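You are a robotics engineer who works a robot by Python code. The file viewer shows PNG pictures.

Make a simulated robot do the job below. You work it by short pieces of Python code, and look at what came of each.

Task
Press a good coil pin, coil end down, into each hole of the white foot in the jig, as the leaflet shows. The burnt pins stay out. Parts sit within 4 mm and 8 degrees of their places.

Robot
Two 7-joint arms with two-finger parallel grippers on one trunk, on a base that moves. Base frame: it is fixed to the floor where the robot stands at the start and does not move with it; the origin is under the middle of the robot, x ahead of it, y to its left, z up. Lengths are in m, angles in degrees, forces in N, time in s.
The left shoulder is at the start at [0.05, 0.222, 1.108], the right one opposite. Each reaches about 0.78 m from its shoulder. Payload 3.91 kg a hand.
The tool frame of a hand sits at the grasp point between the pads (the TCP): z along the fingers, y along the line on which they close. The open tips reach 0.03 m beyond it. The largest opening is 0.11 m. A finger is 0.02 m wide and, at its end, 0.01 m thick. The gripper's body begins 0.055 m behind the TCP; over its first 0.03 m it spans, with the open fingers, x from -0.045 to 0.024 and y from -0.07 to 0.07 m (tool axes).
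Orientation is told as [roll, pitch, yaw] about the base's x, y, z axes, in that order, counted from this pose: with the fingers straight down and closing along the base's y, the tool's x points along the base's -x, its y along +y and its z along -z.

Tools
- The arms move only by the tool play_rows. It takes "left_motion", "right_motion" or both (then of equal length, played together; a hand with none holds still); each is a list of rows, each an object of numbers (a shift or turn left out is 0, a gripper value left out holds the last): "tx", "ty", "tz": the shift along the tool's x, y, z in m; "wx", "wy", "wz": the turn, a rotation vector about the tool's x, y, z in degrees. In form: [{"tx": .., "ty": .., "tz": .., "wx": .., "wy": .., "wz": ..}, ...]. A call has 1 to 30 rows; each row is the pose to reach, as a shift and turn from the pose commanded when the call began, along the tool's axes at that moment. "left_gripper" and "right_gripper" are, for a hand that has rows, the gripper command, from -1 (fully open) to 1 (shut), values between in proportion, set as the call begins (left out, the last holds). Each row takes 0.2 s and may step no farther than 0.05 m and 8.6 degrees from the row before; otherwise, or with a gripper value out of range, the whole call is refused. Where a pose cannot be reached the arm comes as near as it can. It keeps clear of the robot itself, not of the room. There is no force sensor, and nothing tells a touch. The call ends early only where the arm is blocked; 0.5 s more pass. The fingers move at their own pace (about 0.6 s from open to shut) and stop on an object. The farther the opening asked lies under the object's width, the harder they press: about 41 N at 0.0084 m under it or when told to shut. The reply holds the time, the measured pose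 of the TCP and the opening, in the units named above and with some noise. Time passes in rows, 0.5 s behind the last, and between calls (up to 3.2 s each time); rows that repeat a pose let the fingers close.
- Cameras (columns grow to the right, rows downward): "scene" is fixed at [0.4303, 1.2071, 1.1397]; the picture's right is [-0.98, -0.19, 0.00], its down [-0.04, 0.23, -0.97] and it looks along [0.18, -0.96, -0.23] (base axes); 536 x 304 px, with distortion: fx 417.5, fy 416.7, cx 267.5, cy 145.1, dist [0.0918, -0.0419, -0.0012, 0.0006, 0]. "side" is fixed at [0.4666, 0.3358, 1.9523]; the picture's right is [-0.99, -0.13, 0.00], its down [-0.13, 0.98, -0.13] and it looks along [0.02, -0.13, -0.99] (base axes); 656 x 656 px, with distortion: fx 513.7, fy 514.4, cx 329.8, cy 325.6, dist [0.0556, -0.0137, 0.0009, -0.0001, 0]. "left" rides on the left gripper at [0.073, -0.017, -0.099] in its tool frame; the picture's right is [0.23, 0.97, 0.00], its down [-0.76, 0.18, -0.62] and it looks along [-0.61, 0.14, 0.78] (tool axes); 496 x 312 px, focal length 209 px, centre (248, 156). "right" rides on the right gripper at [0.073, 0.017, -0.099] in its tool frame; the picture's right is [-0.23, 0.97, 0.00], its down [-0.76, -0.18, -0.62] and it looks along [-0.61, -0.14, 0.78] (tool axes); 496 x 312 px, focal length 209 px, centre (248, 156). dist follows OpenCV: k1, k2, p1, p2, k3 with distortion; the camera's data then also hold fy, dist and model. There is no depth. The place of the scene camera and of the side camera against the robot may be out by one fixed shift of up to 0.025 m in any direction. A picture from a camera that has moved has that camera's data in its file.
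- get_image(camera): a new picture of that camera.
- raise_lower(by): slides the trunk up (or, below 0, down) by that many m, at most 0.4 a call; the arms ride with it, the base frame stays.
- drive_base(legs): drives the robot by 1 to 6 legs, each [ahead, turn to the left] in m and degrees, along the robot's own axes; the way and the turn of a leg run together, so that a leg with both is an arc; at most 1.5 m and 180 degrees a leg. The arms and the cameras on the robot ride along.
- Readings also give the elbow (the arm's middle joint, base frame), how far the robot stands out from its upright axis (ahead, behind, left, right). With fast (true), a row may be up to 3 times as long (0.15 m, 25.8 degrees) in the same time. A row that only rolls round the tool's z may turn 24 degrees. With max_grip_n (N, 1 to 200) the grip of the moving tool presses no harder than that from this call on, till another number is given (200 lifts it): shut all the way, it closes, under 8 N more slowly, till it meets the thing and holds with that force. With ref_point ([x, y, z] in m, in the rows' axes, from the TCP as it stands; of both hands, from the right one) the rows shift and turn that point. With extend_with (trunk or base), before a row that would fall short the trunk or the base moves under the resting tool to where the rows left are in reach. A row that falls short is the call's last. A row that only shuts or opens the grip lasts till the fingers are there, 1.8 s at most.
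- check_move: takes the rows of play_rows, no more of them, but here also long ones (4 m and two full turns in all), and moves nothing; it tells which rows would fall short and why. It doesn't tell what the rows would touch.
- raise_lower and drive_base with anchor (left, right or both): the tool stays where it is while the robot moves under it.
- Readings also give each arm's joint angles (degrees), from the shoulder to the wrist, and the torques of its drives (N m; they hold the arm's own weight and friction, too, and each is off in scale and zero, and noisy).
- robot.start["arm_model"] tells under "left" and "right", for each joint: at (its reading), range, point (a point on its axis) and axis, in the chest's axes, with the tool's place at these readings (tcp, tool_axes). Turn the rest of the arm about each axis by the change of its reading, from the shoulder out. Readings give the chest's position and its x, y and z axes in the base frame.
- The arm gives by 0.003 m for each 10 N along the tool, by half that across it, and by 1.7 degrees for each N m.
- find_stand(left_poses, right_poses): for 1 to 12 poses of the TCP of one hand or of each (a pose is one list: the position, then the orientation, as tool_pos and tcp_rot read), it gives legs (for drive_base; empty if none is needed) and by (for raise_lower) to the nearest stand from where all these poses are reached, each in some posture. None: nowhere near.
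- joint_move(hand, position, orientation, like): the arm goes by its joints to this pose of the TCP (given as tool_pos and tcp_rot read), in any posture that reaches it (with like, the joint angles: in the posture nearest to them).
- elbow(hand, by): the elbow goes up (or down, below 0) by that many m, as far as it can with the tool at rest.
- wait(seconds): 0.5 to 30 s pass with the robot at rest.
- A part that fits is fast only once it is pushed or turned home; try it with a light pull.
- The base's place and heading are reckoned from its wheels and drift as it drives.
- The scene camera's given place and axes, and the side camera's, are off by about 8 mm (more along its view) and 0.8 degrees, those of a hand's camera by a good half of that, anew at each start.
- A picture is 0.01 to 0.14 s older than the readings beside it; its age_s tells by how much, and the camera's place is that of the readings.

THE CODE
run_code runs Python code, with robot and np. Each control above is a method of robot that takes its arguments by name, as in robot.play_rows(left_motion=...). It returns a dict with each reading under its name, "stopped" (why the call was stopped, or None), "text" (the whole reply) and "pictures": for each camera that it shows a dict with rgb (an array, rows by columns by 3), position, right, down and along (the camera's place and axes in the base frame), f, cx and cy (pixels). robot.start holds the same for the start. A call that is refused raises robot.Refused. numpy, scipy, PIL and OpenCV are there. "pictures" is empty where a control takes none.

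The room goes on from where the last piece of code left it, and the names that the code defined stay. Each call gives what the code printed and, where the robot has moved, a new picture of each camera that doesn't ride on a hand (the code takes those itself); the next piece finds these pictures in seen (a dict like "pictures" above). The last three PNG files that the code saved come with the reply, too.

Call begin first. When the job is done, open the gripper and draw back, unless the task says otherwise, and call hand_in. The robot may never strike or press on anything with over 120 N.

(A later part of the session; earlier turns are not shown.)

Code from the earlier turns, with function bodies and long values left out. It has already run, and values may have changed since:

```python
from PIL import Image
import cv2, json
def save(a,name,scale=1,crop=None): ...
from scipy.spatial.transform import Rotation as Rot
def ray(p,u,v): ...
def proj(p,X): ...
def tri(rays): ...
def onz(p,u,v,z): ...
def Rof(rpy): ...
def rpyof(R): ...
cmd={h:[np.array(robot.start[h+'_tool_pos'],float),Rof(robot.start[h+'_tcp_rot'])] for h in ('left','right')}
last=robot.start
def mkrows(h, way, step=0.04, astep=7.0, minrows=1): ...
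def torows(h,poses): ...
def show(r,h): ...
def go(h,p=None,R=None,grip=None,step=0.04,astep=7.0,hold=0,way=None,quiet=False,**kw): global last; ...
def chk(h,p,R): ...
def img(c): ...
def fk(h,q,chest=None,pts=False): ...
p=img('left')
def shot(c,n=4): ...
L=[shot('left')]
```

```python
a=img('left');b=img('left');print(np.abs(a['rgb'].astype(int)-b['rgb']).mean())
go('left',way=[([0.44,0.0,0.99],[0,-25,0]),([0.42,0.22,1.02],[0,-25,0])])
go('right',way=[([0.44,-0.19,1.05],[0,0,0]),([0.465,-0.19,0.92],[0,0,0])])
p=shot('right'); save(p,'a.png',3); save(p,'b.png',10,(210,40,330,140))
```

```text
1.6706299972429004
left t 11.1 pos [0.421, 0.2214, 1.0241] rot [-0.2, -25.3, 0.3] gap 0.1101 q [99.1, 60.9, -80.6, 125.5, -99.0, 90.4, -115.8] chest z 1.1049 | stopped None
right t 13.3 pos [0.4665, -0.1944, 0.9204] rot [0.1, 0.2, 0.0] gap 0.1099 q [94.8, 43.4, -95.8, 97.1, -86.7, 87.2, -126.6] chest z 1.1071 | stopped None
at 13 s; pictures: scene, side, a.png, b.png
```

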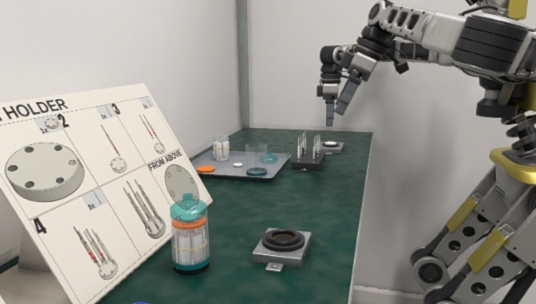

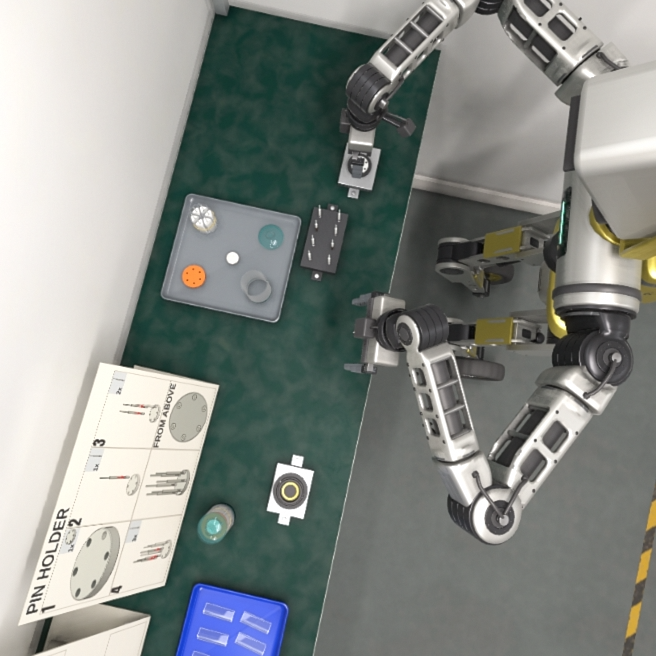

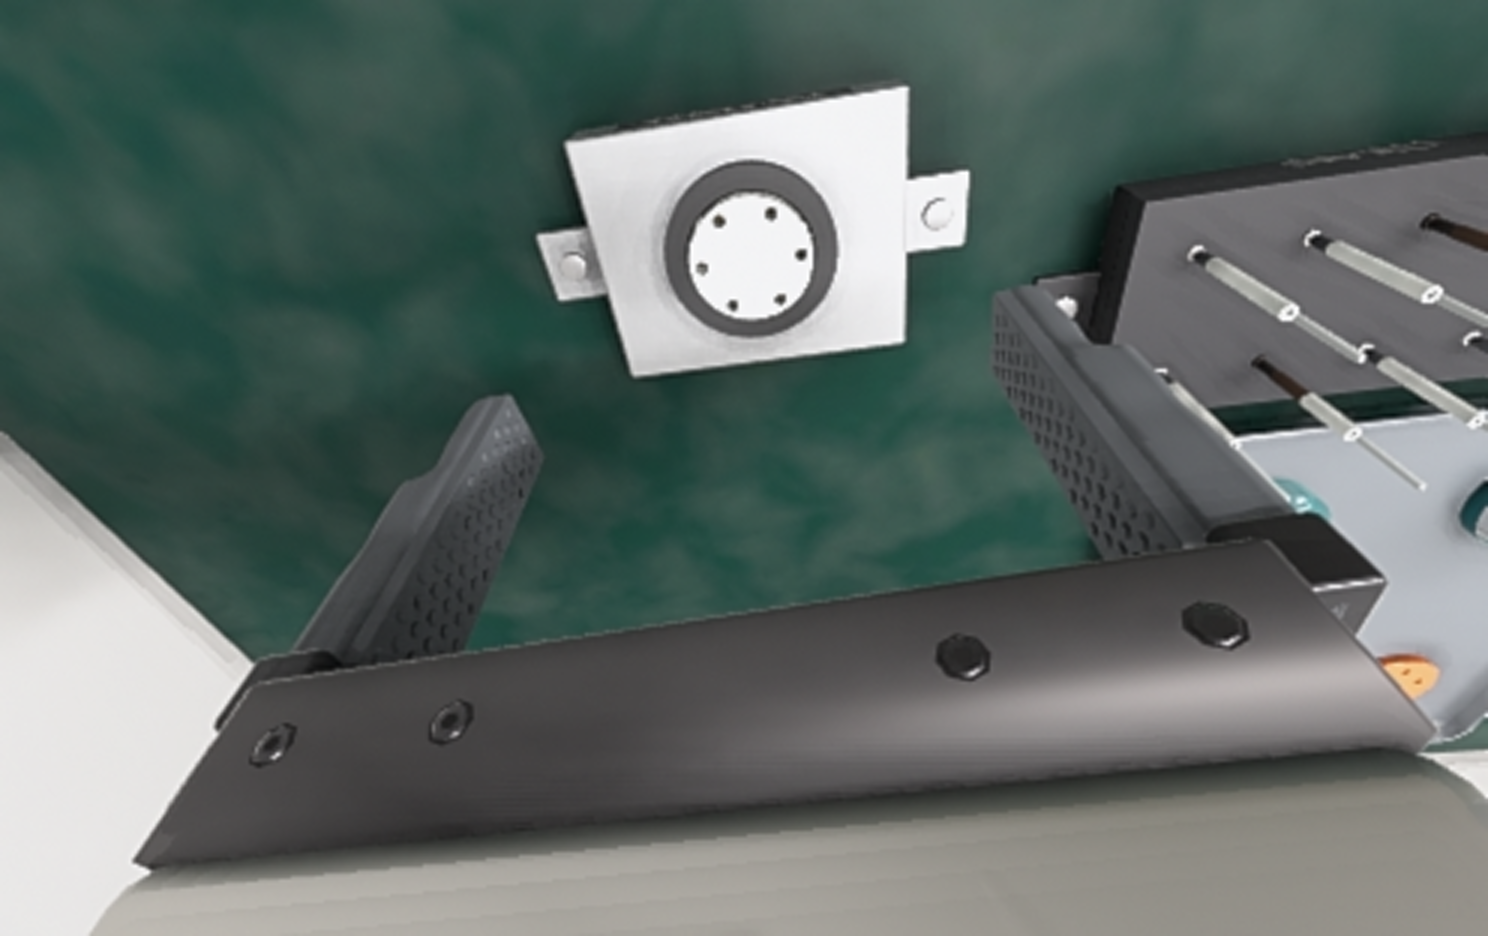

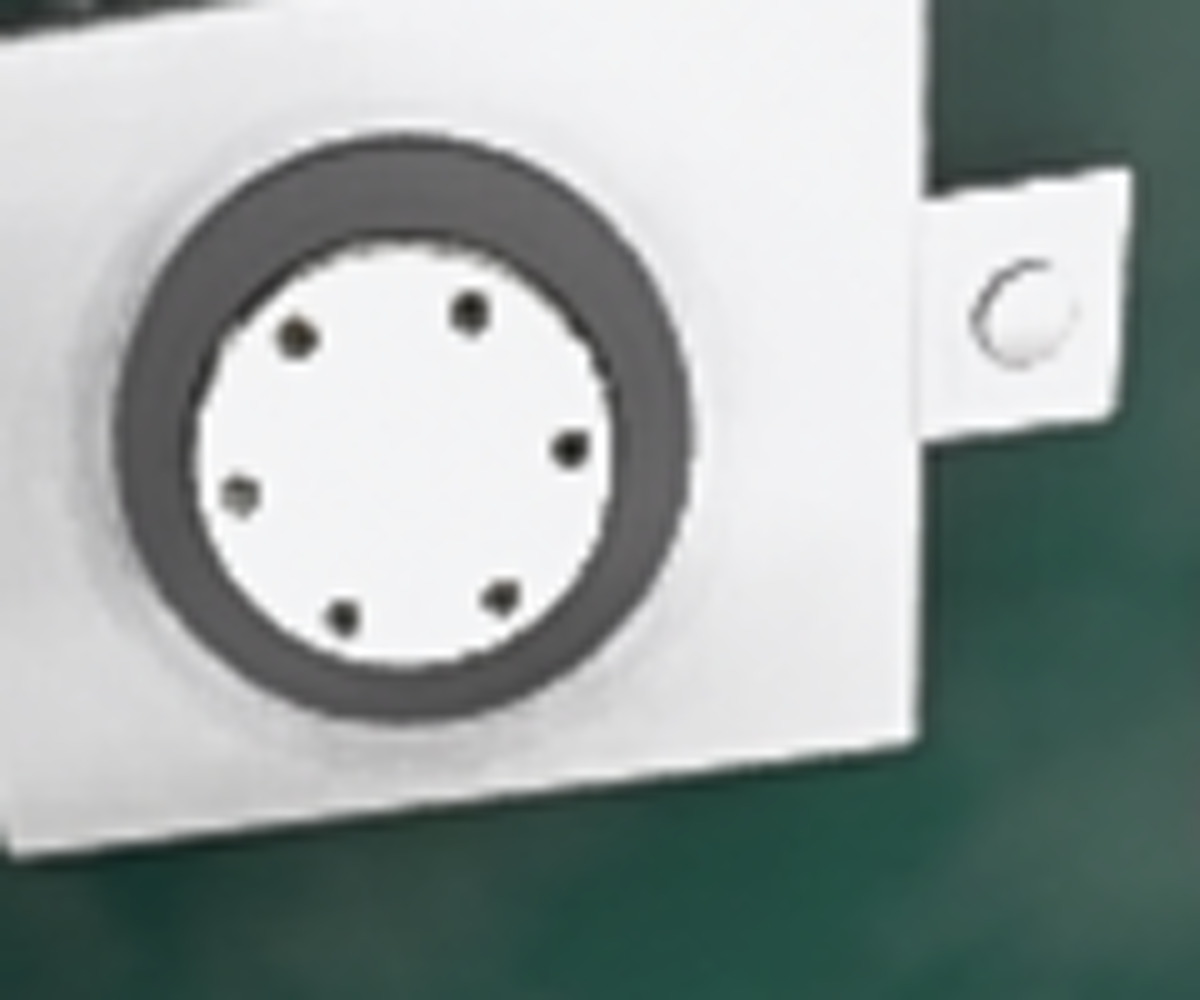

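```python
def snap(c,n=4,w=0.5):
    global last
    if w: last=robot.wait(seconds=w)
    q=shot(c,n); q['r']={k:v for k,v in last.items() if k not in('pictures','text')}
    if c in cmd:
        q['meas']=[np.array(last[c+'_tool_pos']),Rof(last[c+'_tcp_rot'])]
    return q
for i in range(5):
    q=snap('right'); show(last,'right'); print(q['position'],q['along'],fk('right',last['right_joint angles'])[0], q['meas'][1].T@(q['position']-q['meas'][0]))
print(cmd['right'][0],rpyof(cmd['right'][1]))
print(last['text'])
```

```text
right t 13.8 pos [0.4665, -0.1943, 0.9206] rot [0.1, 0.1, 0.0] gap 0.1099 q [94.8, 43.5, -95.8, 97.2, -86.8, 87.1, -126.5] chest z 1.107 | stopped None
[ 0.393  -0.1749  1.0194] [ 0.6071 -0.1408 -0.7821] [ 0.4658 -0.193   0.9207] [ 0.0737  0.0196 -0.0986]
right t 14.3 pos [0.4664, -0.1944, 0.9206] rot [0.1, 0.1, 0.0] gap 0.1099 q [94.8, 43.5, -95.8, 97.3, -86.7, 87.1, -126.5] chest z 1.107 | stopped None
[ 0.393  -0.175   1.0194] [ 0.6068 -0.1408 -0.7823] [ 0.4651 -0.1925  0.9207] [ 0.0736  0.0196 -0.0986]
right t 14.8 pos [0.4664, -0.1944, 0.9206] rot [0.1, 0.1, 0.0] gap 0.1099 q [94.8, 43.5, -95.8, 97.3, -86.7, 87.1, -126.5] chest z 1.107 | stopped None
[ 0.393  -0.175   1.0194] [ 0.6068 -0.1408 -0.7823] [ 0.4651 -0.1925  0.9207] [ 0.0736  0.0196 -0.0986]
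right t 15.3 pos [0.4664, -0.1943, 0.9206] rot [0.1, 0.1, 0.0] gap 0.1099 q [94.8, 43.5, -95.8, 97.3, -86.7, 87.1, -126.5] chest z 1.107 | stopped None
[ 0.393  -0.175   1.0194] [ 0.6069 -0.1408 -0.7823] [ 0.4651 -0.1925  0.9207] [ 0.0736  0.0195 -0.0986]
right t 15.8 pos [0.4664, -0.1943, 0.9206] rot [0.1, 0.1, 0.0] gap 0.1099 q [94.8, 43.5, -95.8, 97.3, -86.7, 87.1, -126.5] chest z 1.107 | stopped None
[ 0.393  -0.1749  1.0194] [ 0.6069 -0.1408 -0.7823] [ 0.4651 -0.1925  0.9207] [ 0.0736  0.0196 -0.0986]
[ 0.465 -0.19   0.92 ] [0. 0. 0.]
time_s: 15.8
left_tool_pos: [0.4212, 0.2212, 1.0239]
left_tcp_rot: [-0.1, -25.1, 0.4]
left_finger_gap: 0.1101
left_joint angles: [98.9, 60.7, -80.8, 125.6, -99.4, 90.4, -115.5]
left_joint torques: [11.7, -1.01, 4.59, -0.58, -0.45, -0.33, -0.17]
left_elbow: [0.2068, 0.4737, 1.1362]
right_tool_pos: [0.4664, -0.1943, 0.9206]
right_tcp_rot: [0.1, 0.1, 0.0]
right_finger_gap: 0.1099
right_joint angles: [94.8, 43.5, -95.8, 97.3, -86.7, 87.1, -126.5]
right_joint torques: [11.56, -0.32, 5.55, -0.4, 0.11, -0.03, 0.14]
right_elbow: [0.2768, -0.4124, 1.1242]
trunk travel left (down, up): [-0.35, 0.132]
robot x, y, heading: [0.0016, -0.0003, 0.0]
stands out: [0.514, 0.293, 0.534, 0.477]
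chest position: [-0.0004, 0.0004, 1.107]
chest axes: [[1.0, 0.0, 0.0], [0.0, 1.0, 0.0], [0.0, 0.0, 1.0]]
at 16 s; pictures: scene, side
```

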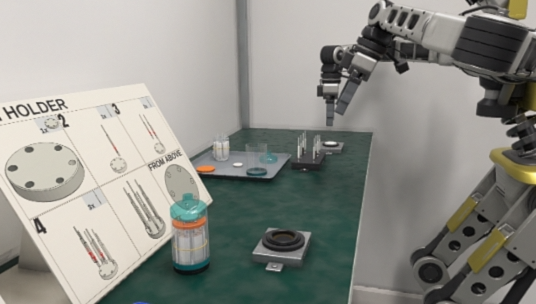

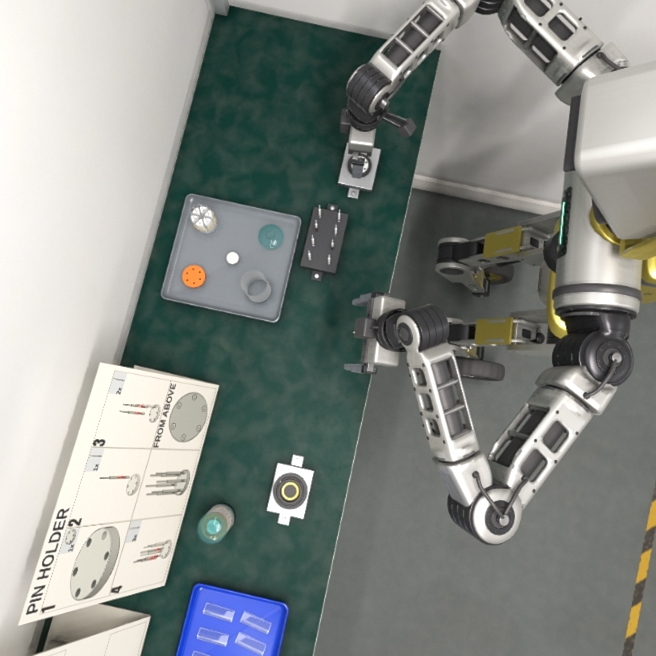

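```python
V=[q]
for p_,R_ in [([0.465,-0.19,0.88],[0,0,0]),([0.465,-0.19,0.90],[0,0,25]),([0.465,-0.19,0.90],[0,0,-30]),([0.465,-0.19,0.90],[0,0,-60]),([0.465,-0.19,0.92],[0,0,-100]),
              ([0.44,-0.21,0.90],[0,-20,-30]),([0.43,-0.19,0.89],[0,-25,0]),([0.49,-0.19,0.90],[0,10,0]),([0.465,-0.22,0.90],[20,0,0]),([0.465,-0.17,0.92],[-12,0,0]),([0.465,-0.19,0.96],[0,0,0])]:
    r=go('right',p_,R_,step=0.025,astep=6)
    if r['stopped']: break
    V.append(snap('right'))
def montage(ims,name,nc=4,scale=1):
    ims=[np.ascontiguousarray(a) for a in ims]
    while len(ims)%nc: ims.append(np.zeros_like(ims[0]))
    M=np.vstack([np.hstack(ims[i:i+nc]) for i in range(0,len(ims),nc)])
    save(M,name,scale)
montage([v['rgb'][:220] for v in V],'a.png',3)
```

```text
right t 16.7 pos [0.4669, -0.1928, 0.8809] rot [0.1, 0.1, 0.0] gap 0.1099 q [90.4, 43.0, -97.5, 96.6, -90.4, 82.7, -126.4] chest z 1.107 | stopped None
right t 18.5 pos [0.465, -0.1916, 0.9005] rot [-0.1, 0.0, 25.3] gap 0.1099 q [92.1, 43.3, -95.8, 97.2, -88.9, 85.4, -151.4] chest z 1.107 | stopped None
right t 21.5 pos [0.4661, -0.1906, 0.8998] rot [-0.1, 0.1, -29.7] gap 0.1099 q [92.3, 43.1, -96.4, 97.2, -88.9, 85.0, -96.2] chest z 1.109 | stopped None
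right t 23.4 pos [0.4666, -0.1913, 0.9004] rot [-0.1, 0.1, -60.2] gap 0.1099 q [91.8, 43.2, -95.9, 97.1, -89.2, 85.3, -66.1] chest z 1.109 | stopped None
right t 25.6 pos [0.4653, -0.191, 0.9215] rot [-0.1, 0.1, -100.3] gap 0.1099 q [93.5, 43.3, -95.0, 97.3, -87.7, 87.1, -25.9] chest z 1.1133 | stopped None
right t 29.2 pos [0.4409, -0.2121, 0.9012] rot [0.1, -19.8, -29.8] gap 0.1099 q [95.9, 49.1, -104.1, 117.3, -110.8, 82.8, -79.3] chest z 1.1151 | stopped None
right t 31.2 pos [0.4309, -0.1909, 0.8905] rot [-0.2, -25.2, 0.1] gap 0.1099 q [94.6, 53.9, -106.5, 125.2, -120.4, 71.5, -101.9] chest z 1.1151 | stopped None
right t 33.5 pos [0.4914, -0.1915, 0.901] rot [0.1, 10.0, 0.0] gap 0.1099 q [93.5, 35.0, -100.8, 79.7, -78.5, 89.0, -136.6] chest z 1.1151 | stopped None
right t 35.3 pos [0.466, -0.2208, 0.9012] rot [19.8, -0.1, -0.2] gap 0.1099 q [88.9, 55.6, -95.4, 96.1, -75.5, 71.1, -142.8] chest z 1.1166 | stopped None
right t 37.5 pos [0.4653, -0.1709, 0.9202] rot [-12.0, -0.3, -0.2] gap 0.1099 q [98.3, 33.4, -103.2, 95.3, -89.9, 91.3, -118.7] chest z 1.1165 | stopped None
right t 38.8 pos [0.4639, -0.1901, 0.9606] rot [-0.2, -0.2, -0.2] gap 0.1099 q [99.9, 43.1, -97.1, 97.3, -83.1, 88.8, -126.0] chest z 1.1165 | stopped None
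at 39 s; pictures: scene, side, a.png
```

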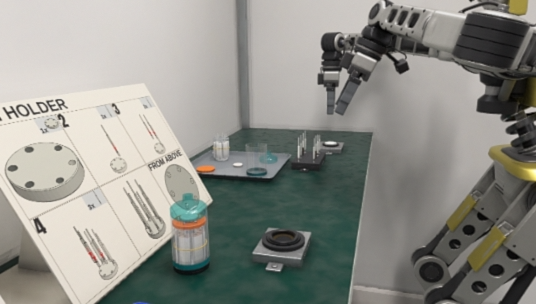

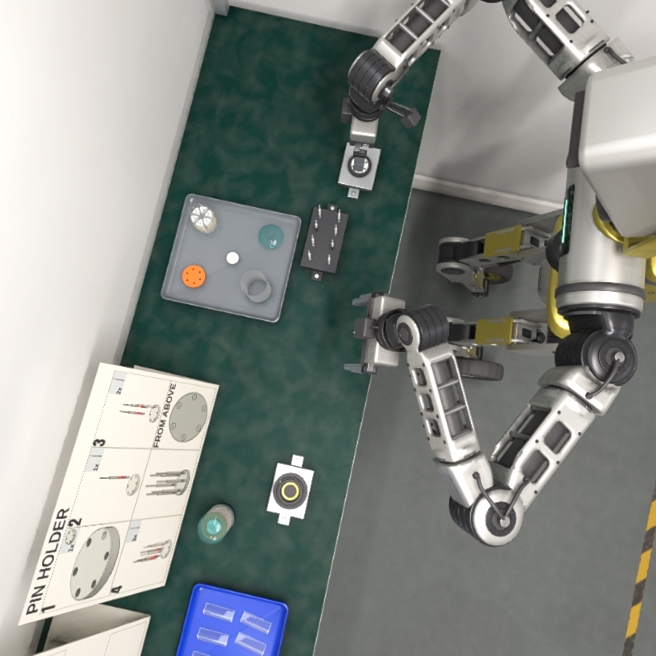

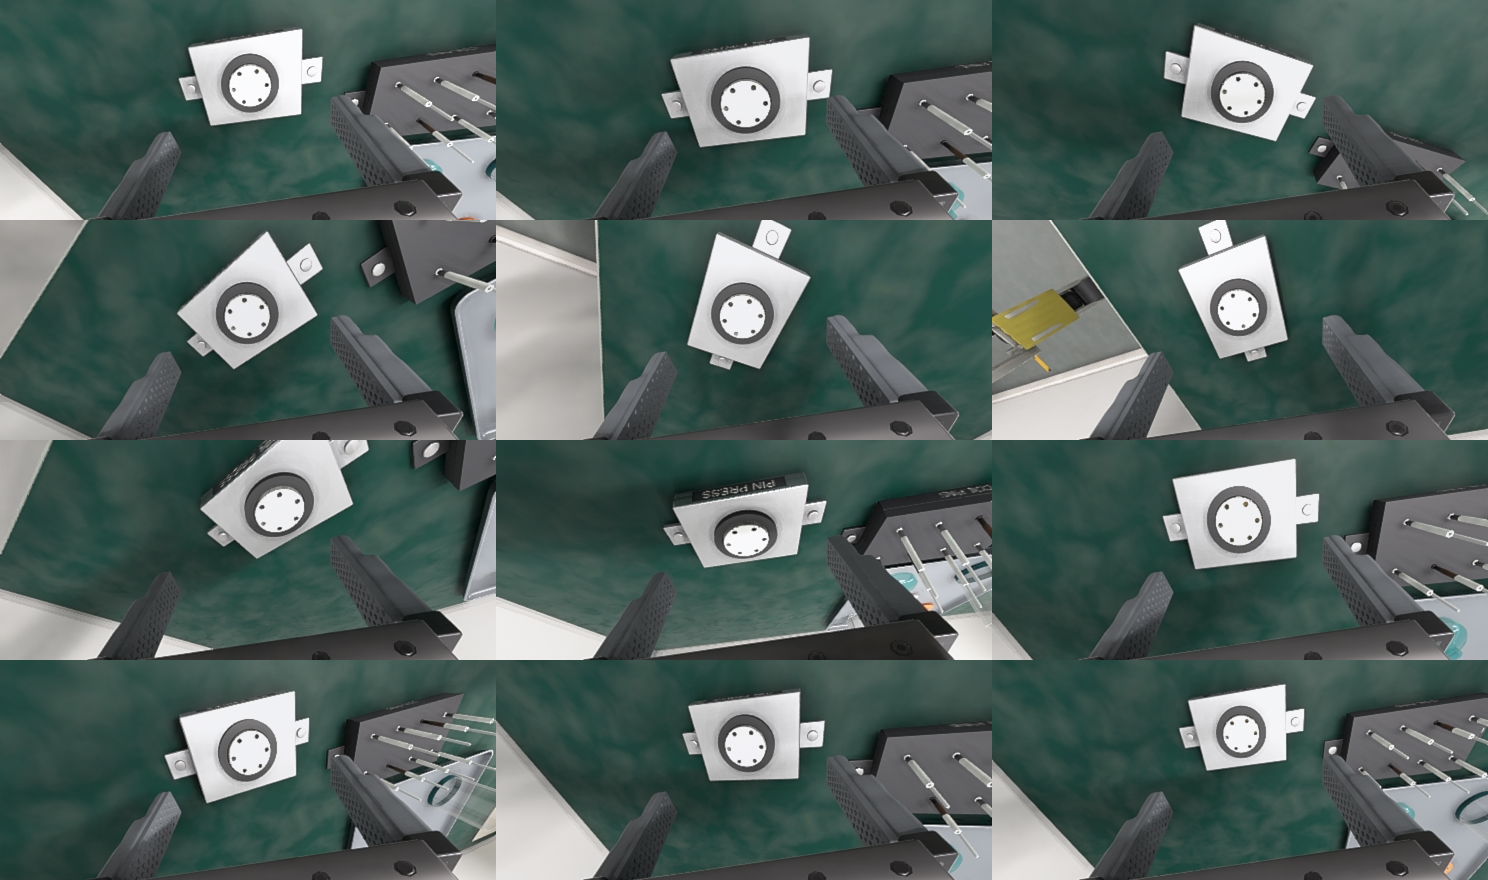

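```python
from scipy import ndimage as ndi
from scipy.optimize import least_squares
def gray(p): return p['f32'].mean(2) if 'f32' in p else p['rgb'].mean(2)
def find_holes(p,c0):
    g=gray(p); u,v=proj(p,c0)
    m=g>175; lab,n=ndi.label(m)
    # component nearest to the predicted centre
    l=lab[int(round(v)),int(round(u))]
    comp=lab==l; fill=ndi.binary_fill_holes(comp)
    hull=np.zeros(g.shape,np.uint8); cs=cv2.convexHull(np.argwhere(fill)[:,::-1].astype(np.int32)); cv2.fillConvexPoly(hull,cs,1)
    inner=ndi.binary_erosion(hull,iterations=1)
    bg=np.median(g[comp]); d=(bg-g)*inner
    lab,n=ndi.label(d>45); out=[]
    for i in range(1,n+1):
        mm=lab==i
        if mm.sum()<3: continue
        m2=ndi.binary_dilation(mm)&inner; w=np.clip(d,0,None)*m2; w=np.minimum(w,0.75*w.max())
        cy,cx=ndi.center_of_mass(w); out.append((cx,cy,mm.sum()))
    return np.array(out)
c0=np.array([0.463,-0.19,0.823])
for v in V:
    v['h']=find_holes(v,c0); print(len(v['h']),v['h'][:,2], np.mean([onz(v,a,b,0.823) for a,b,_ in v['h']],0))
H=np.array([onz(V[1],a,b,0.823) for a,b,_ in V[1]['h']]); d=H-H.mean(0); print(np.degrees(np.arctan2(d[:,1],d[:,0])),np.linalg.norm(d,axis=1))
```

```text
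6 [18. 17. 15. 13. 12. 12.] [ 0.4639 -0.1896  0.823 ]
6 [24. 24. 22. 19. 17. 20.] [ 0.464  -0.1908  0.823 ]
6 [20. 20. 20. 19. 19. 16.] [ 0.463  -0.1897  0.823 ]
6 [21. 19. 18. 19. 15. 16.] [ 0.4636 -0.1915  0.823 ]
6 [21. 20. 16. 16. 15. 13.] [ 0.4631 -0.1904  0.823 ]
6 [15. 15. 14. 15. 13. 13.] [ 0.4638 -0.1915  0.823 ]
6 [22. 21. 22. 17. 14. 14.] [ 0.4643 -0.1909  0.823 ]
6 [18. 16. 12. 12. 10.  8.] [ 0.4654 -0.1906  0.823 ]
6 [22. 22. 20. 21. 18. 16.] [ 0.4633 -0.1903  0.823 ]
6 [17. 18. 16. 15. 13. 13.] [ 0.4648 -0.1904  0.823 ]
6 [19. 18. 17. 14. 13. 11.] [ 0.4633 -0.1905  0.823 ]
6 [13. 14. 11. 11. 10.  8.] [ 0.4632 -0.1914  0.823 ]
[ 144.916  -154.9381   84.6574  -95.3132   24.963   -35.154 ] [0.0158 0.0159 0.0158 0.0158 0.0159 0.0158]
at 39 s; pictures: none, as the robot has not moved
```

```python
def camT(h):
    s=1 if h=='left' else -1
    v=V[0] if h=='right' else L[0]
    ps=V if h=='right' else None
    r=np.array([0.2285*s,0.9735,0]); a=np.array([-0.607,0.1412*s,0.782]); a/=np.linalg.norm(a); r-=a*(a@r); r/=np.linalg.norm(r); d=np.cross(a,r)
    return np.array([0.073,-0.017*s,-0.099]),np.stack([r,d,a],1)
def mkcam(pos,R,ext,h='right',f=208.6):
    t0,C0=camT(h); t=t0+ext[:3]; C=Rot.from_rotvec(ext[3:6]).as_matrix()@C0
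    W=R@C
    return dict(position=pos+R@t,right=W[:,0],down=W[:,1],along=W[:,2],f=f,cx=248.,cy=156.)
def pert(pose,e): return pose[0]+e[:3],Rot.from_rotvec(e[3:6]).as_matrix()@pose[1]
def holes(F): 
    a=F[4]+np.arange(6)*np.pi/3
    return np.stack([F[0]+F[3]*np.cos(a),F[1]+F[3]*np.sin(a),np.full(6,F[2])],1)
def rect(J):
    c,s=np.cos(J[5]),np.sin(J[5]); return np.array([[J[0]+c*a*J[3]-s*b*J[4],J[1]+s*a*J[3]+c*b*J[4],J[2]] for a,b in((-1,-1),(1,-1),(1,1),(-1,1))])
F=np.array([0.4638,-0.1906,0.823,0.01585,np.radians(24.8)])
for v in V:
    pr=proj(v,holes(F)); v['hi']=np.array([np.argmin(np.linalg.norm(pr-x[:2],axis=1)) for x in v['h']]); assert len(set(v['hi']))==6
c_=[(566/3,142/3),(907/3,86/3),(905/3,342/3),(634/3,377/3)]
for z in (0.812,0.816): print(np.array([onz(V[0],a,b,z) for a,b in c_]))
def res1(x):
    out=[]
    for v in V:
        c=mkcam(*v['cmd'],x[:6]); out.append((proj(c,holes(x[6:11]))[v['hi']]-v['h'][:,:2]).ravel())
    return np.concatenate(out+[x[:3]/0.004*0.3,x[3:6]/0.008*0.3])
s=least_squares(res1,np.r_[np.zeros(6),F],x_scale=1e-3); print(s.x, np.degrees(s.x[3:6])); rr=res1(s.x)[:-6].reshape(-1,6,2); print(rr.mean(1)); print((rr-rr.mean(1,keepdims=True)).std())
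ext1=s.x[:6];F1=s.x[6:]
```

```text
[[ 0.4202 -0.2356  0.812 ]
 [ 0.429  -0.1352  0.812 ]
 [ 0.5101 -0.1416  0.812 ]
 [ 0.5013 -0.2428  0.812 ]]
[[ 0.4197 -0.2345  0.816 ]
 [ 0.4283 -0.136   0.816 ]
 [ 0.5078 -0.1422  0.816 ]
 [ 0.4992 -0.2415  0.816 ]]
[ 0.001  -0.0019 -0.0004  0.0006  0.003  -0.0182  0.4622 -0.1896  0.8231  0.0159  0.4535] [ 0.0349  0.1691 -1.0405]
[[-1.0095  0.9998]
 [-0.4289  0.6118]
 [ 0.2662  0.0555]
 [ 0.4885 -0.835 ]
 [ 0.1193 -0.0478]
 [-0.0098  0.3424]
 [-0.1151 -0.0038]
 [-0.3471 -0.1893]
 [-0.2038 -0.0645]
 [ 0.6532 -0.3506]
 [ 0.7821 -0.4184]
 [-0.1817 -0.0958]]
0.08811624120531475
at 39 s; pictures: none, as the robot has not moved
```

```python
def samp(g,xy): return ndi.map_coordinates(g,[xy[...,1],xy[...,0]],order=3,mode='nearest')
def edge_pts(g,a,b,ts,rng=3.0,sign=None,minstep=25):
    # subpixel edge points near image segment a-b ; normal n = left of direction
    a=np.array(a);b=np.array(b); d=(b-a)/np.linalg.norm(b-a); n=np.array([-d[1],d[0]]); s=np.arange(-rng-1.5,rng+1.51,0.25); out=[]
    P_=np.array([a+(b-a)*t for t in ts]); 
    pr=np.mean([samp(g,P_[:,None,:]+k*d+s[None,:,None]*n) for k in(-1,0,1)],0)
    for p_,f in zip(P_,pr):
        if not(3<p_[0]<g.shape[1]-4 and 3<p_[1]<g.shape[0]-4): continue
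        gr=np.gradient(f,0.25); gr=gr*sign if sign else np.abs(gr)
        i=np.argmax(gr[6:-6])+6
        if gr[i]<minstep: continue
        w=np.clip(gr[i-6:i+7]-0.25*gr[i],0,None); out.append(p_+n*(w@s[i-6:i+7])/w.sum())
    return np.array(out).reshape(-1,2)
def jig_edges(v,c,J,rng=3):
    g=gray(v); C=proj(c,rect(J)); E=[]
    cen=C.mean(0)
    for k in range(4):
        a,b=C[k],C[(k+1)%4]; d=b-a; n=np.array([-d[1],d[0]]); sg=1 if n@(cen-a)>0 else -1
        ts=np.r_[np.linspace(0.06,0.28,6),np.linspace(0.72,0.94,6)]
        E.append(edge_pts(g,a,b,ts,rng,sg))
    return E
def edge_res(c,J,E):
    C=proj(c,rect(J)); out=[]
    for k in range(4):
        a,b=C[k],C[(k+1)%4]; d=(b-a)/np.linalg.norm(b-a); n=np.array([-d[1],d[0]]); out.append((E[k]-a)@n)
    return np.concatenate(out)
J=np.array([0.4625,-0.189,0.815,0.04,0.05,np.radians(-4)])
ext=ext1.copy();F=F1.copy();EE=np.zeros((len(V),6))
for it in range(3):
    for v,e in zip(V,EE): v['E']=jig_edges(v,mkcam(*pert(v['cmd'],e),ext),J,4 if it==0 else 2)
    def res2(x,det=False):
        ext,F,J=x[:6],x[6:11],x[11:17]; out=[];D=[]
        for i,v in enumerate(V):
            e=x[17+6*i:23+6*i]; c=mkcam(*pert(v['cmd'],e),ext)
            a=(proj(c,holes(F))[v['hi']]-v['h'][:,:2]).ravel(); b=edge_res(c,J,v['E']); D.append((a.std(),np.median(np.abs(b)),len(b)))
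            out+=[a/0.1,b/0.3,e[:3]/0.0006,e[3:]/0.002]
        if det: return np.array(D)
        return np.concatenate(out+[ext[:3]/0.004,ext[3:]/0.008])
    s=least_squares(res2,np.r_[ext,F,J,EE.ravel()],x_scale=1e-3,loss='soft_l1',max_nfev=30)
    ext,F,J=s.x[:6],s.x[6:11],s.x[11:17];EE=s.x[17:].reshape(-1,6)
print(ext[:3]*1000,np.degrees(ext[3:]));print(F,np.degrees(F[4]));print(J,np.degrees(J[5]));print(res2(s.x,True))
print(np.c_[EE[:,:3]*1000,np.degrees(EE[:,3:])])
for v in V: print((v['meas'][0]-v['cmd'][0])*1000, Rot.from_matrix(v['meas'][1]@v['cmd'][1].T).as_rotvec(degrees=True))
cov=np.linalg.inv(s.jac.T@s.jac); print(np.sqrt(np.diag(cov))[:17]*1000)
```

```text
[1.1377 0.2766 1.5606] [ 0.3538 -0.1434 -0.1762]
[ 0.4623 -0.1894  0.8234  0.0158  0.4392] 25.166221495197227
[ 0.4623 -0.1895  0.8152  0.0397  0.0498 -0.0822] -4.709113683153691
[[ 0.0718  0.08   48.    ]
 [ 0.0378  0.0612 48.    ]
 [ 0.077   0.0882 48.    ]
 [ 0.0736  0.0643 48.    ]
 [ 0.0787  0.0888 48.    ]
 [ 0.0452  0.086  48.    ]
 [ 0.0399  0.0568 36.    ]
 [ 0.0859  0.0916 48.    ]
 [ 0.0643  0.0772 48.    ]
 [ 0.0576  0.1242 48.    ]
 [ 0.0502  0.0713 48.    ]
 [ 0.0506  0.0595 48.    ]]
[[ 0.4941 -1.0314  0.606   0.0124 -0.0208 -0.0173]
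 [ 1.0638 -0.7383 -0.4456  0.0762  0.0282  0.0225]
 [ 0.1028  0.1564  0.4995  0.0335  0.0266  0.072 ]
 [-0.1192  0.7275 -0.1519 -0.0626  0.0342  0.2191]
 [ 0.1044 -0.0801 -0.1675  0.0124  0.064   0.0777]
 [-0.078   0.0091  0.464   0.0276  0.0272 -0.0615]
 [-0.0127 -0.088  -0.4659  0.0453  0.0156 -0.0107]
 [-0.174  -0.1407  0.2729 -0.0857 -0.0313 -0.0226]
 [-0.1085 -0.2886  0.0076  0.0001 -0.0369  0.1625]
 [-0.1679  0.655   0.2929  0.0018  0.0072 -0.0954]
 [-0.1828  0.5612 -0.5368  0.0584 -0.0895 -0.1253]
 [-0.3323  0.0728 -0.2917  0.0134  0.0107 -0.1119]]
[ 1.4 -4.3  0.6] [ 0.1     0.1    -0.0001]
[ 1.6 -2.8  0.8] [ 0.1     0.1    -0.0001]
[ 0.  -1.5  0.2] [-0.0423  0.0906  0.    ]
[ 1.1 -0.6 -0.3] [-0.0368  0.1365  0.2001]
[ 0.7 -1.4  1.7] [0.0366 0.1366 0.0001]
[ 0.4 -1.1  1.5] [ 0.0175  0.0985 -0.1   ]
[ 0.8 -2.2  0.7] [ 0.263   0.0787 -0.1319]
[ 1.1 -0.9  0.6] [-0.1812 -0.1    -0.0847]
[ 1.2 -1.6  0.9] [ 0.  -0.1 -0. ]
[ 1.  -0.8  1.1] [-0.2     0.0003 -0.2   ]
[ 0.4 -0.9 -0.1] [ 0.0995 -0.3002 -0.1997]
[-0.9 -0.4  0.6] [-0.1003 -0.1998 -0.2002]
[0.7888 0.59   1.8738 1.43   1.3435 4.438  0.3573 0.3619 1.0572 0.146  4.516  0.3608 0.3643 1.0708 0.367  0.4595 4.4824]
at 39 s; pictures: none, as the robot has not moved
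```

```python
go('left',[0.42,0.30,1.02],[0,-25,0])
W=[]
for p_,R_ in [([0.51,-0.08,0.96],[0,0,0]),([0.50,-0.02,0.95],[0,-15,0]),([0.53,0.02,0.95],[0,0,20]),([0.52,-0.03,0.95],[0,0,-45]),([0.46,-0.04,0.93],[0,-30,10])]:
    r=go('right',p_,R_,step=0.025,astep=6)
    if r['stopped']: break
    W.append(snap('right'))
montage([v['rgb'][:200,70:440] for v in W],'a.png',2,2)
```

```text
left t 40.1 pos [0.4224, 0.302, 1.0232] rot [-0.3, -25.2, 0.2] gap 0.1101 q [95.4, 75.0, -79.4, 123.6, -98.9, 85.7, -131.3] chest z 1.1166 | stopped None
right t 41.5 pos [0.5098, -0.0819, 0.9612] rot [-0.2, -0.1, -0.2] gap 0.1099 q [98.3, 20.7, -96.3, 77.4, -81.8, 88.6, -123.6] chest z 1.117 | stopped None
right t 43.0 pos [0.5003, -0.0218, 0.9507] rot [0.0, -15.3, -0.1] gap 0.1099 q [99.6, 16.1, -99.9, 88.2, -95.2, 78.3, -106.8] chest z 1.1194 | stopped None
right t 44.9 pos [0.529, 0.0194, 0.9506] rot [0.2, 0.2, 19.8] gap 0.1099 q [95.4, 0.4, -95.8, 55.4, -82.0, 88.4, -145.3] chest z 1.1193 | stopped None
right t 47.9 pos [0.5196, -0.0313, 0.9506] rot [0.3, -0.2, -45.3] gap 0.1099 q [97.2, 11.2, -97.7, 68.4, -81.4, 86.6, -78.2] chest z 1.1193 | stopped None
right t 51.0 pos [0.4601, -0.0415, 0.9309] rot [0.2, -30.2, 9.8] gap 0.1099 q [103.5, 25.3, -108.7, 113.0, -114.9, 68.1, -94.5] chest z 1.1143 | stopped None
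at 51 s; pictures: scene, side, a.png
```

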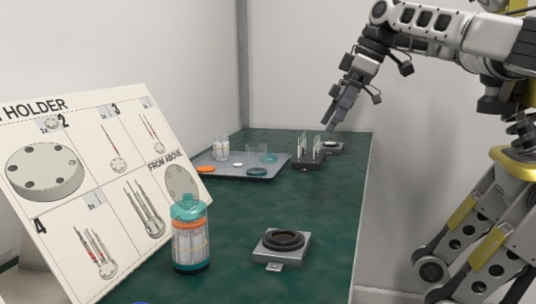

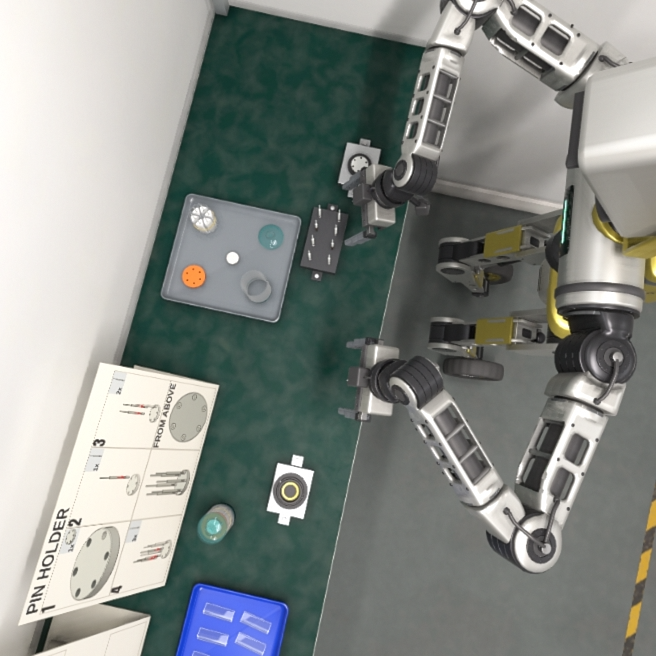

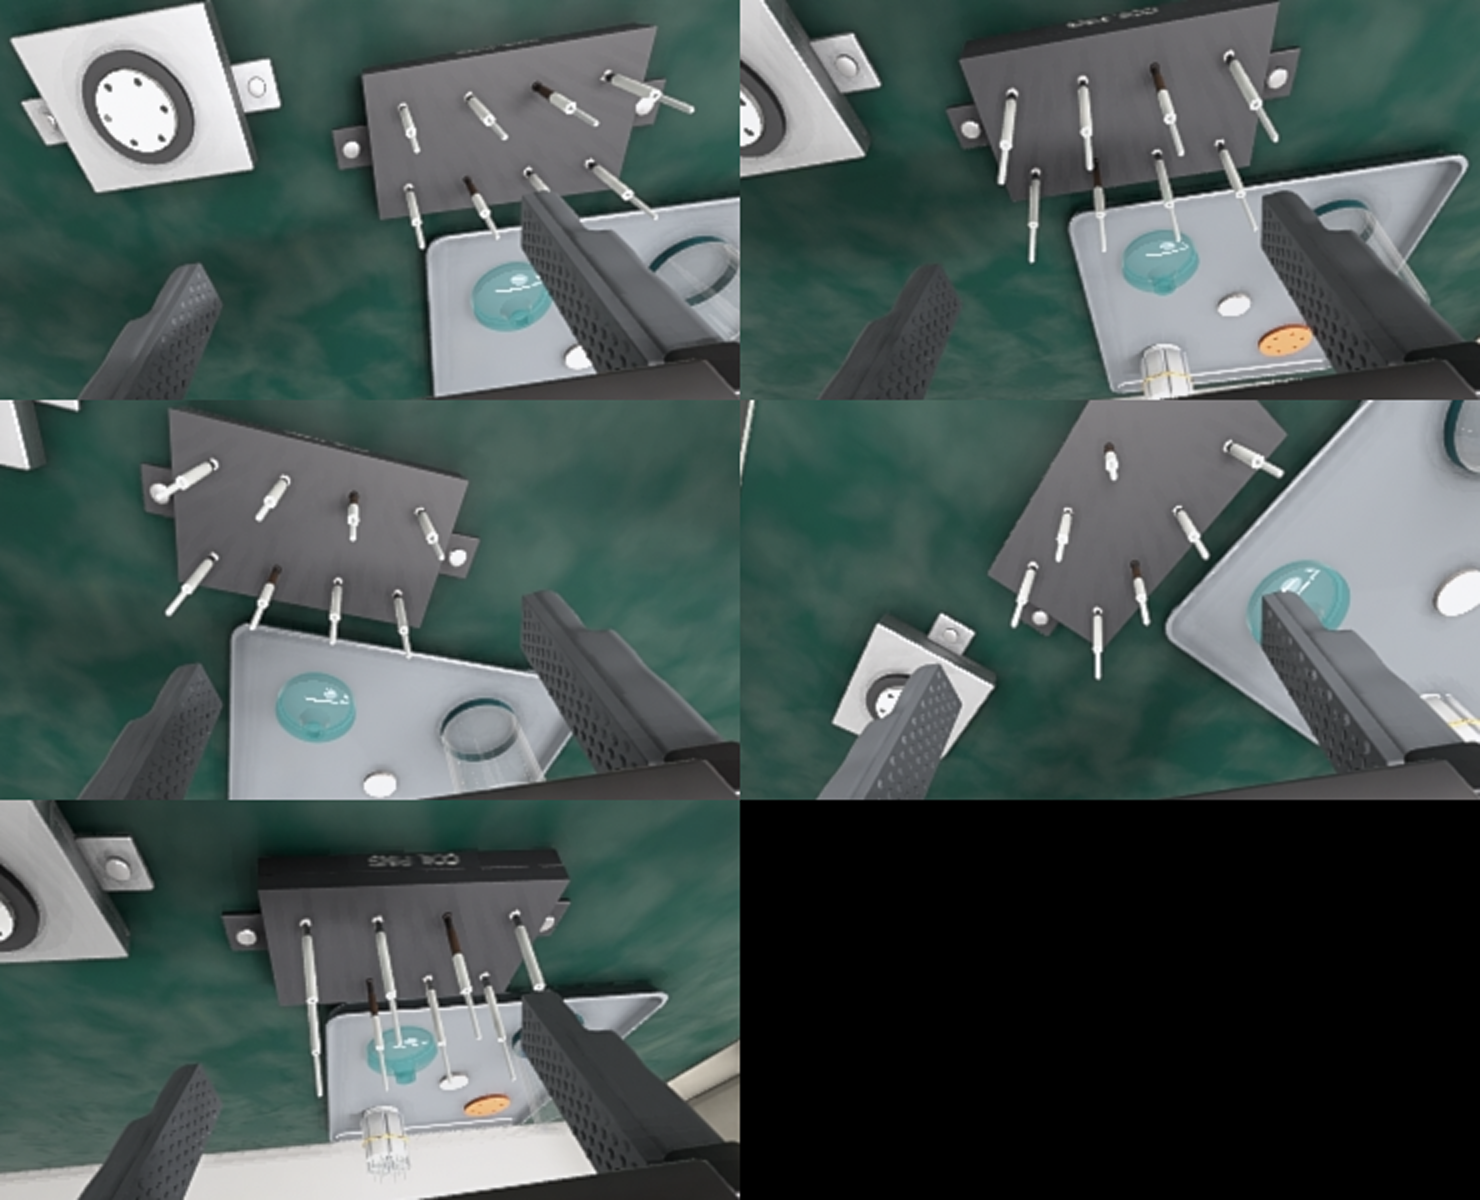

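```python
def px(i,x,y):
    ox,oy=(i%2)*740,(i//2)*400
    return ((x-ox+0.5)/2-0.5+70,(y-oy+0.5)/2-0.5)
WC=[mkcam(*w['cmd'],ext) for w in W]
tops={'N1':{0:(417,150),1:(1002,181),3:(1016,625)},
'N2':{0:(505,137),1:(1089,167),2:(259,518),3:(1060,558)},
'N3':{0:(597,123),1:(1180,153),2:(353,539),3:(1114,478)},
'N4':{0:(691,110),1:(1275,139),2:(441,558)},
'F1':{0:(422,246),1:(1032,260),2:(168,613),3:(1098,677),4:(319,1094)},
'F2':{0:(497,237),1:(1103,250),2:(252,627),3:(1147,622)},
'F3':{1:(1179,240),2:(333,642),3:(1206,556)},
'F4':{0:(655,216),1:(1255,229),2:(409,656),3:(1281,474)}}
TOP={}
for k,o in tops.items():
    X,e=tri([ray(WC[i],*px(i,*xy)) for i,xy in o.items()]); TOP[k]=X; print(k,X,np.round(np.array(e)*1000,1))
for nm,o in {'shoulder N2':{0:(490,121),1:(1086,132),2:(272,502),3:(1063,537)},'base N2':{0:(470,95),1:(1083,79),2:(286,478),3:(1068,511),4:(378,920)},'base N4':{0:(606,75),1:(1228,56),2:(420,511),4:(515,914)},'base F1':{0:(408,186),1:(1035,172),2:(214,555),3:(1097,610)},'rack corner':{0:(655,25),2:(468,481),4:(570,880)}}.items():
    X,e=tri([ray(WC[i],*px(i,*xy)) for i,xy in o.items()]); print(nm,X,np.round(np.array(e)*1000,1))
save(W[4],'a.png',8,(190,40,350,160))
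```

```text
N1 [ 0.4932 -0.0524  0.8874] [0.3 0.4 0.4]
N2 [ 0.4962 -0.0186  0.8877] [0.7 0.9 1.7 0.5]
N3 [0.4986 0.0151 0.8885] [0.8 1.  1.9 0.4]
N4 [0.5023 0.0494 0.8872] [0.9 0.8 1.6]
F1 [ 0.5369 -0.0563  0.8887] [0.7 1.  1.9 0.5 0.5]
F2 [ 0.5397 -0.0225  0.8882] [0.5 0.7 1.6 0.6]
F3 [0.5427 0.0116 0.8881] [0.8 1.4 0.8]
F4 [0.5454 0.0456 0.8877] [0.8 0.6 1.6 0.3]
shoulder N2 [ 0.4959 -0.0184  0.8636] [0.5 0.9 1.6 1.1]
base N2 [ 0.4947 -0.0184  0.8214] [0.7 1.3 1.4 0.7 1. ]
base N4 [0.5012 0.0486 0.8204] [0.7 1.  1.6 0.2]
base F1 [ 0.5359 -0.0561  0.8205] [0.7 0.5 1.7 0.9]
rack corner [0.4853 0.0685 0.8201] [1.3 1.5 0.3]
at 51 s; pictures: a.png
```

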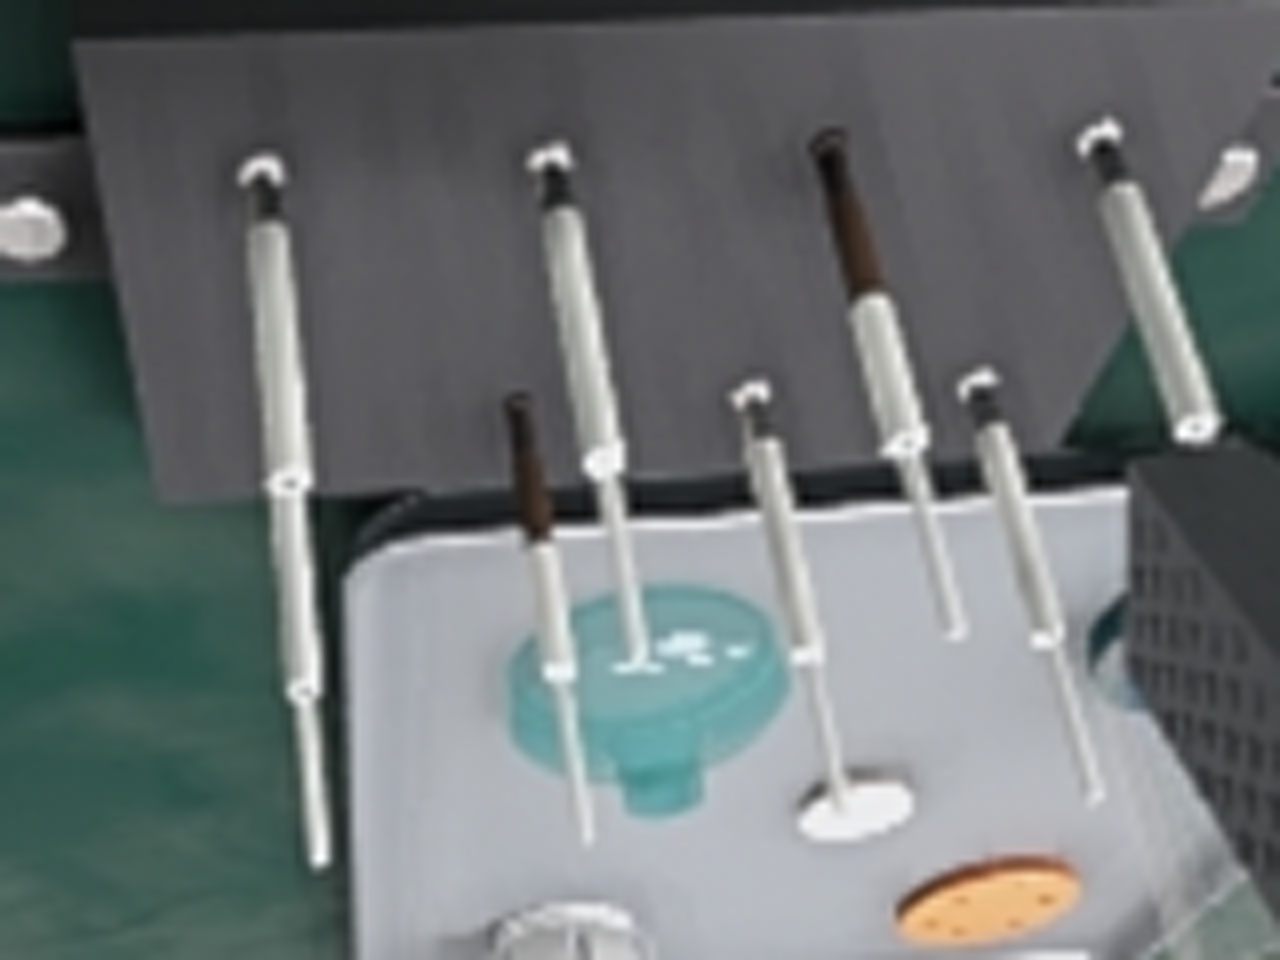

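```python
ct=mkcam(np.zeros(3),np.eye(3),ext)
def rectify(p,c,org,ax,ay,nx,ny,res):
    X=org+np.arange(nx)[None,:,None]*res*np.array(ax)+np.arange(ny)[:,None,None]*res*np.array(ay)
    uv=proj(c,X).astype(np.float32); src=p['f32'] if 'f32' in p else p['rgb'].astype(np.float32)
    return np.clip(cv2.remap(src,uv[...,0],uv[...,1],cv2.INTER_CUBIC),0,255).astype(np.uint8)
ims=[]
for y in (-0.055,0.055):
    a=rectify(V[4],ct,np.array([-0.03,y,-0.05]),[1,0,0],[0,0,1],600,900,0.0001); a=np.clip(a*1.8,0,255).astype(np.uint8)
    for x in (200,300,400): cv2.line(a,(x,0),(x,899),(255,0,0),1)
    for z in range(0,900,100): cv2.line(a,(0,z),(599,z),(255,255,0) if z==500 else (0,0,255),1)
    ims.append(a)
montage(ims,'a.png',2)
ims=[]
for y in (-0.09,0.04):
    a=rectify(V[4],ct,np.array([0.01,y,-0.05]),[0,1,0],[0,0,1],500,900,0.0001); a=np.clip(a*1.8,0,255).astype(np.uint8)
    for x in range(50,500,100): cv2.line(a,(x,0),(x,899),(255,0,0),1)
    for z in range(0,900,100): cv2.line(a,(0,z),(599,z),(255,255,0) if z==500 else (0,0,255),1)
    ims.append(a)
montage(ims,'b.png',2)
```

```text
at 51 s; pictures: a.png, b.png
```

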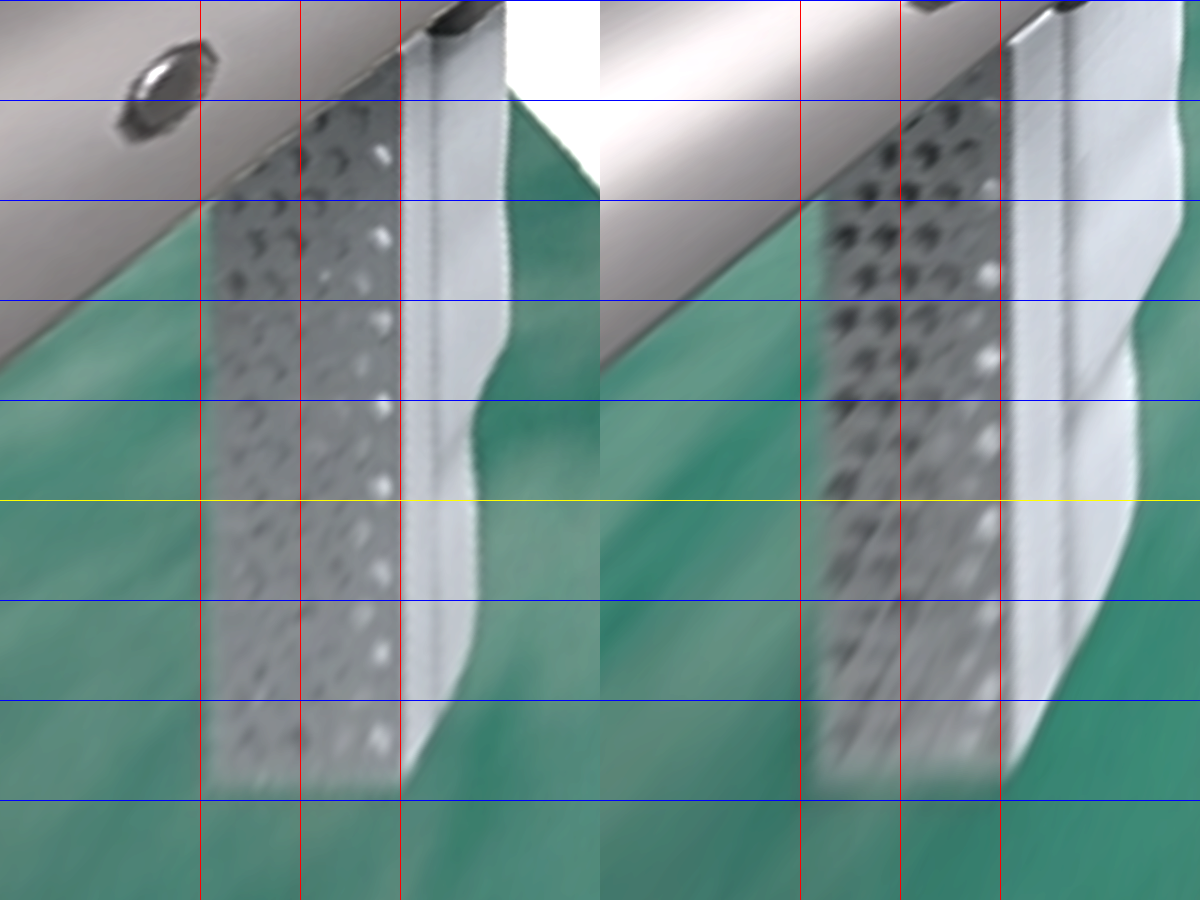

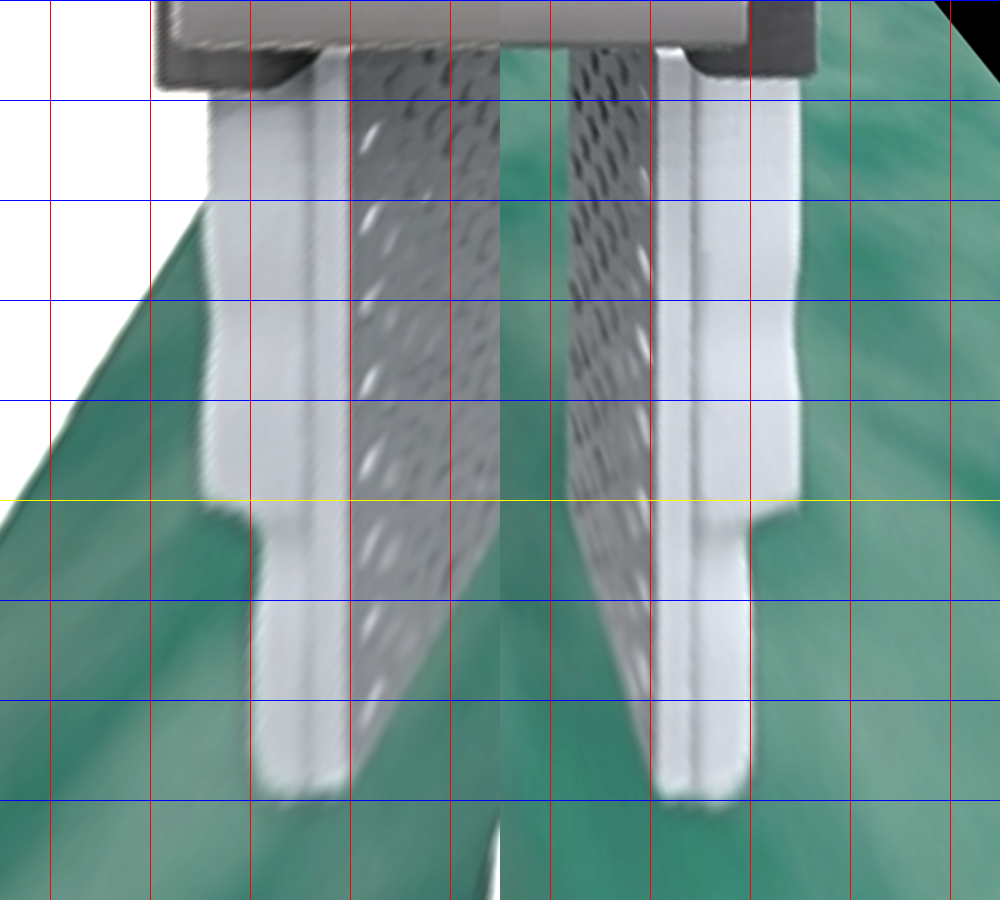

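```python
def gv(o): return 1-o/0.055
YAW=-4.8
def rcam(p): return mkcam(*p['cmd'],ext)
def overlay(p,c,pts,name=None,crop=None,scale=8,segs=(),gain=1.0):
    x0,y0,x1,y1=crop
    a=cv2.resize(np.ascontiguousarray(np.clip(p['rgb'][y0:y1,x0:x1]*gain,0,255).astype(np.uint8)),None,fx=scale,fy=scale,interpolation=cv2.INTER_CUBIC)
    T=lambda X:tuple(int(round(t)) for t in ((proj(c,X)-[x0,y0]+0.5)*scale-0.5))
    for X in pts: cv2.drawMarker(a,T(X),(255,0,0),cv2.MARKER_CROSS,9,1)
    for A,B in segs: cv2.line(a,T(A),T(B),(0,160,255),1)
    if name: Image.fromarray(a).save(name)
    return a
go('right',way=[([0.48,-0.0524,0.96],[0,0,YAW]),([0.4928,-0.0524,0.93],[0,0,YAW])],grip=gv(0.016),step=0.025,astep=6)
p=snap('right')
overlay(p,rcam(p),[[0.4928,-0.0524,z] for z in (0.8205,0.8636,0.888)],'a.png',(190,50,320,170),9)
```

```text
right t 53.4 pos [0.4921, -0.0542, 0.9309] rot [0.2, 0.0, -4.6] gap 0.016 q [98.9, 17.9, -102.1, 80.5, -80.0, 82.2, -114.3] chest z 1.1144 | stopped None
at 54 s; pictures: scene, side, a.png
```

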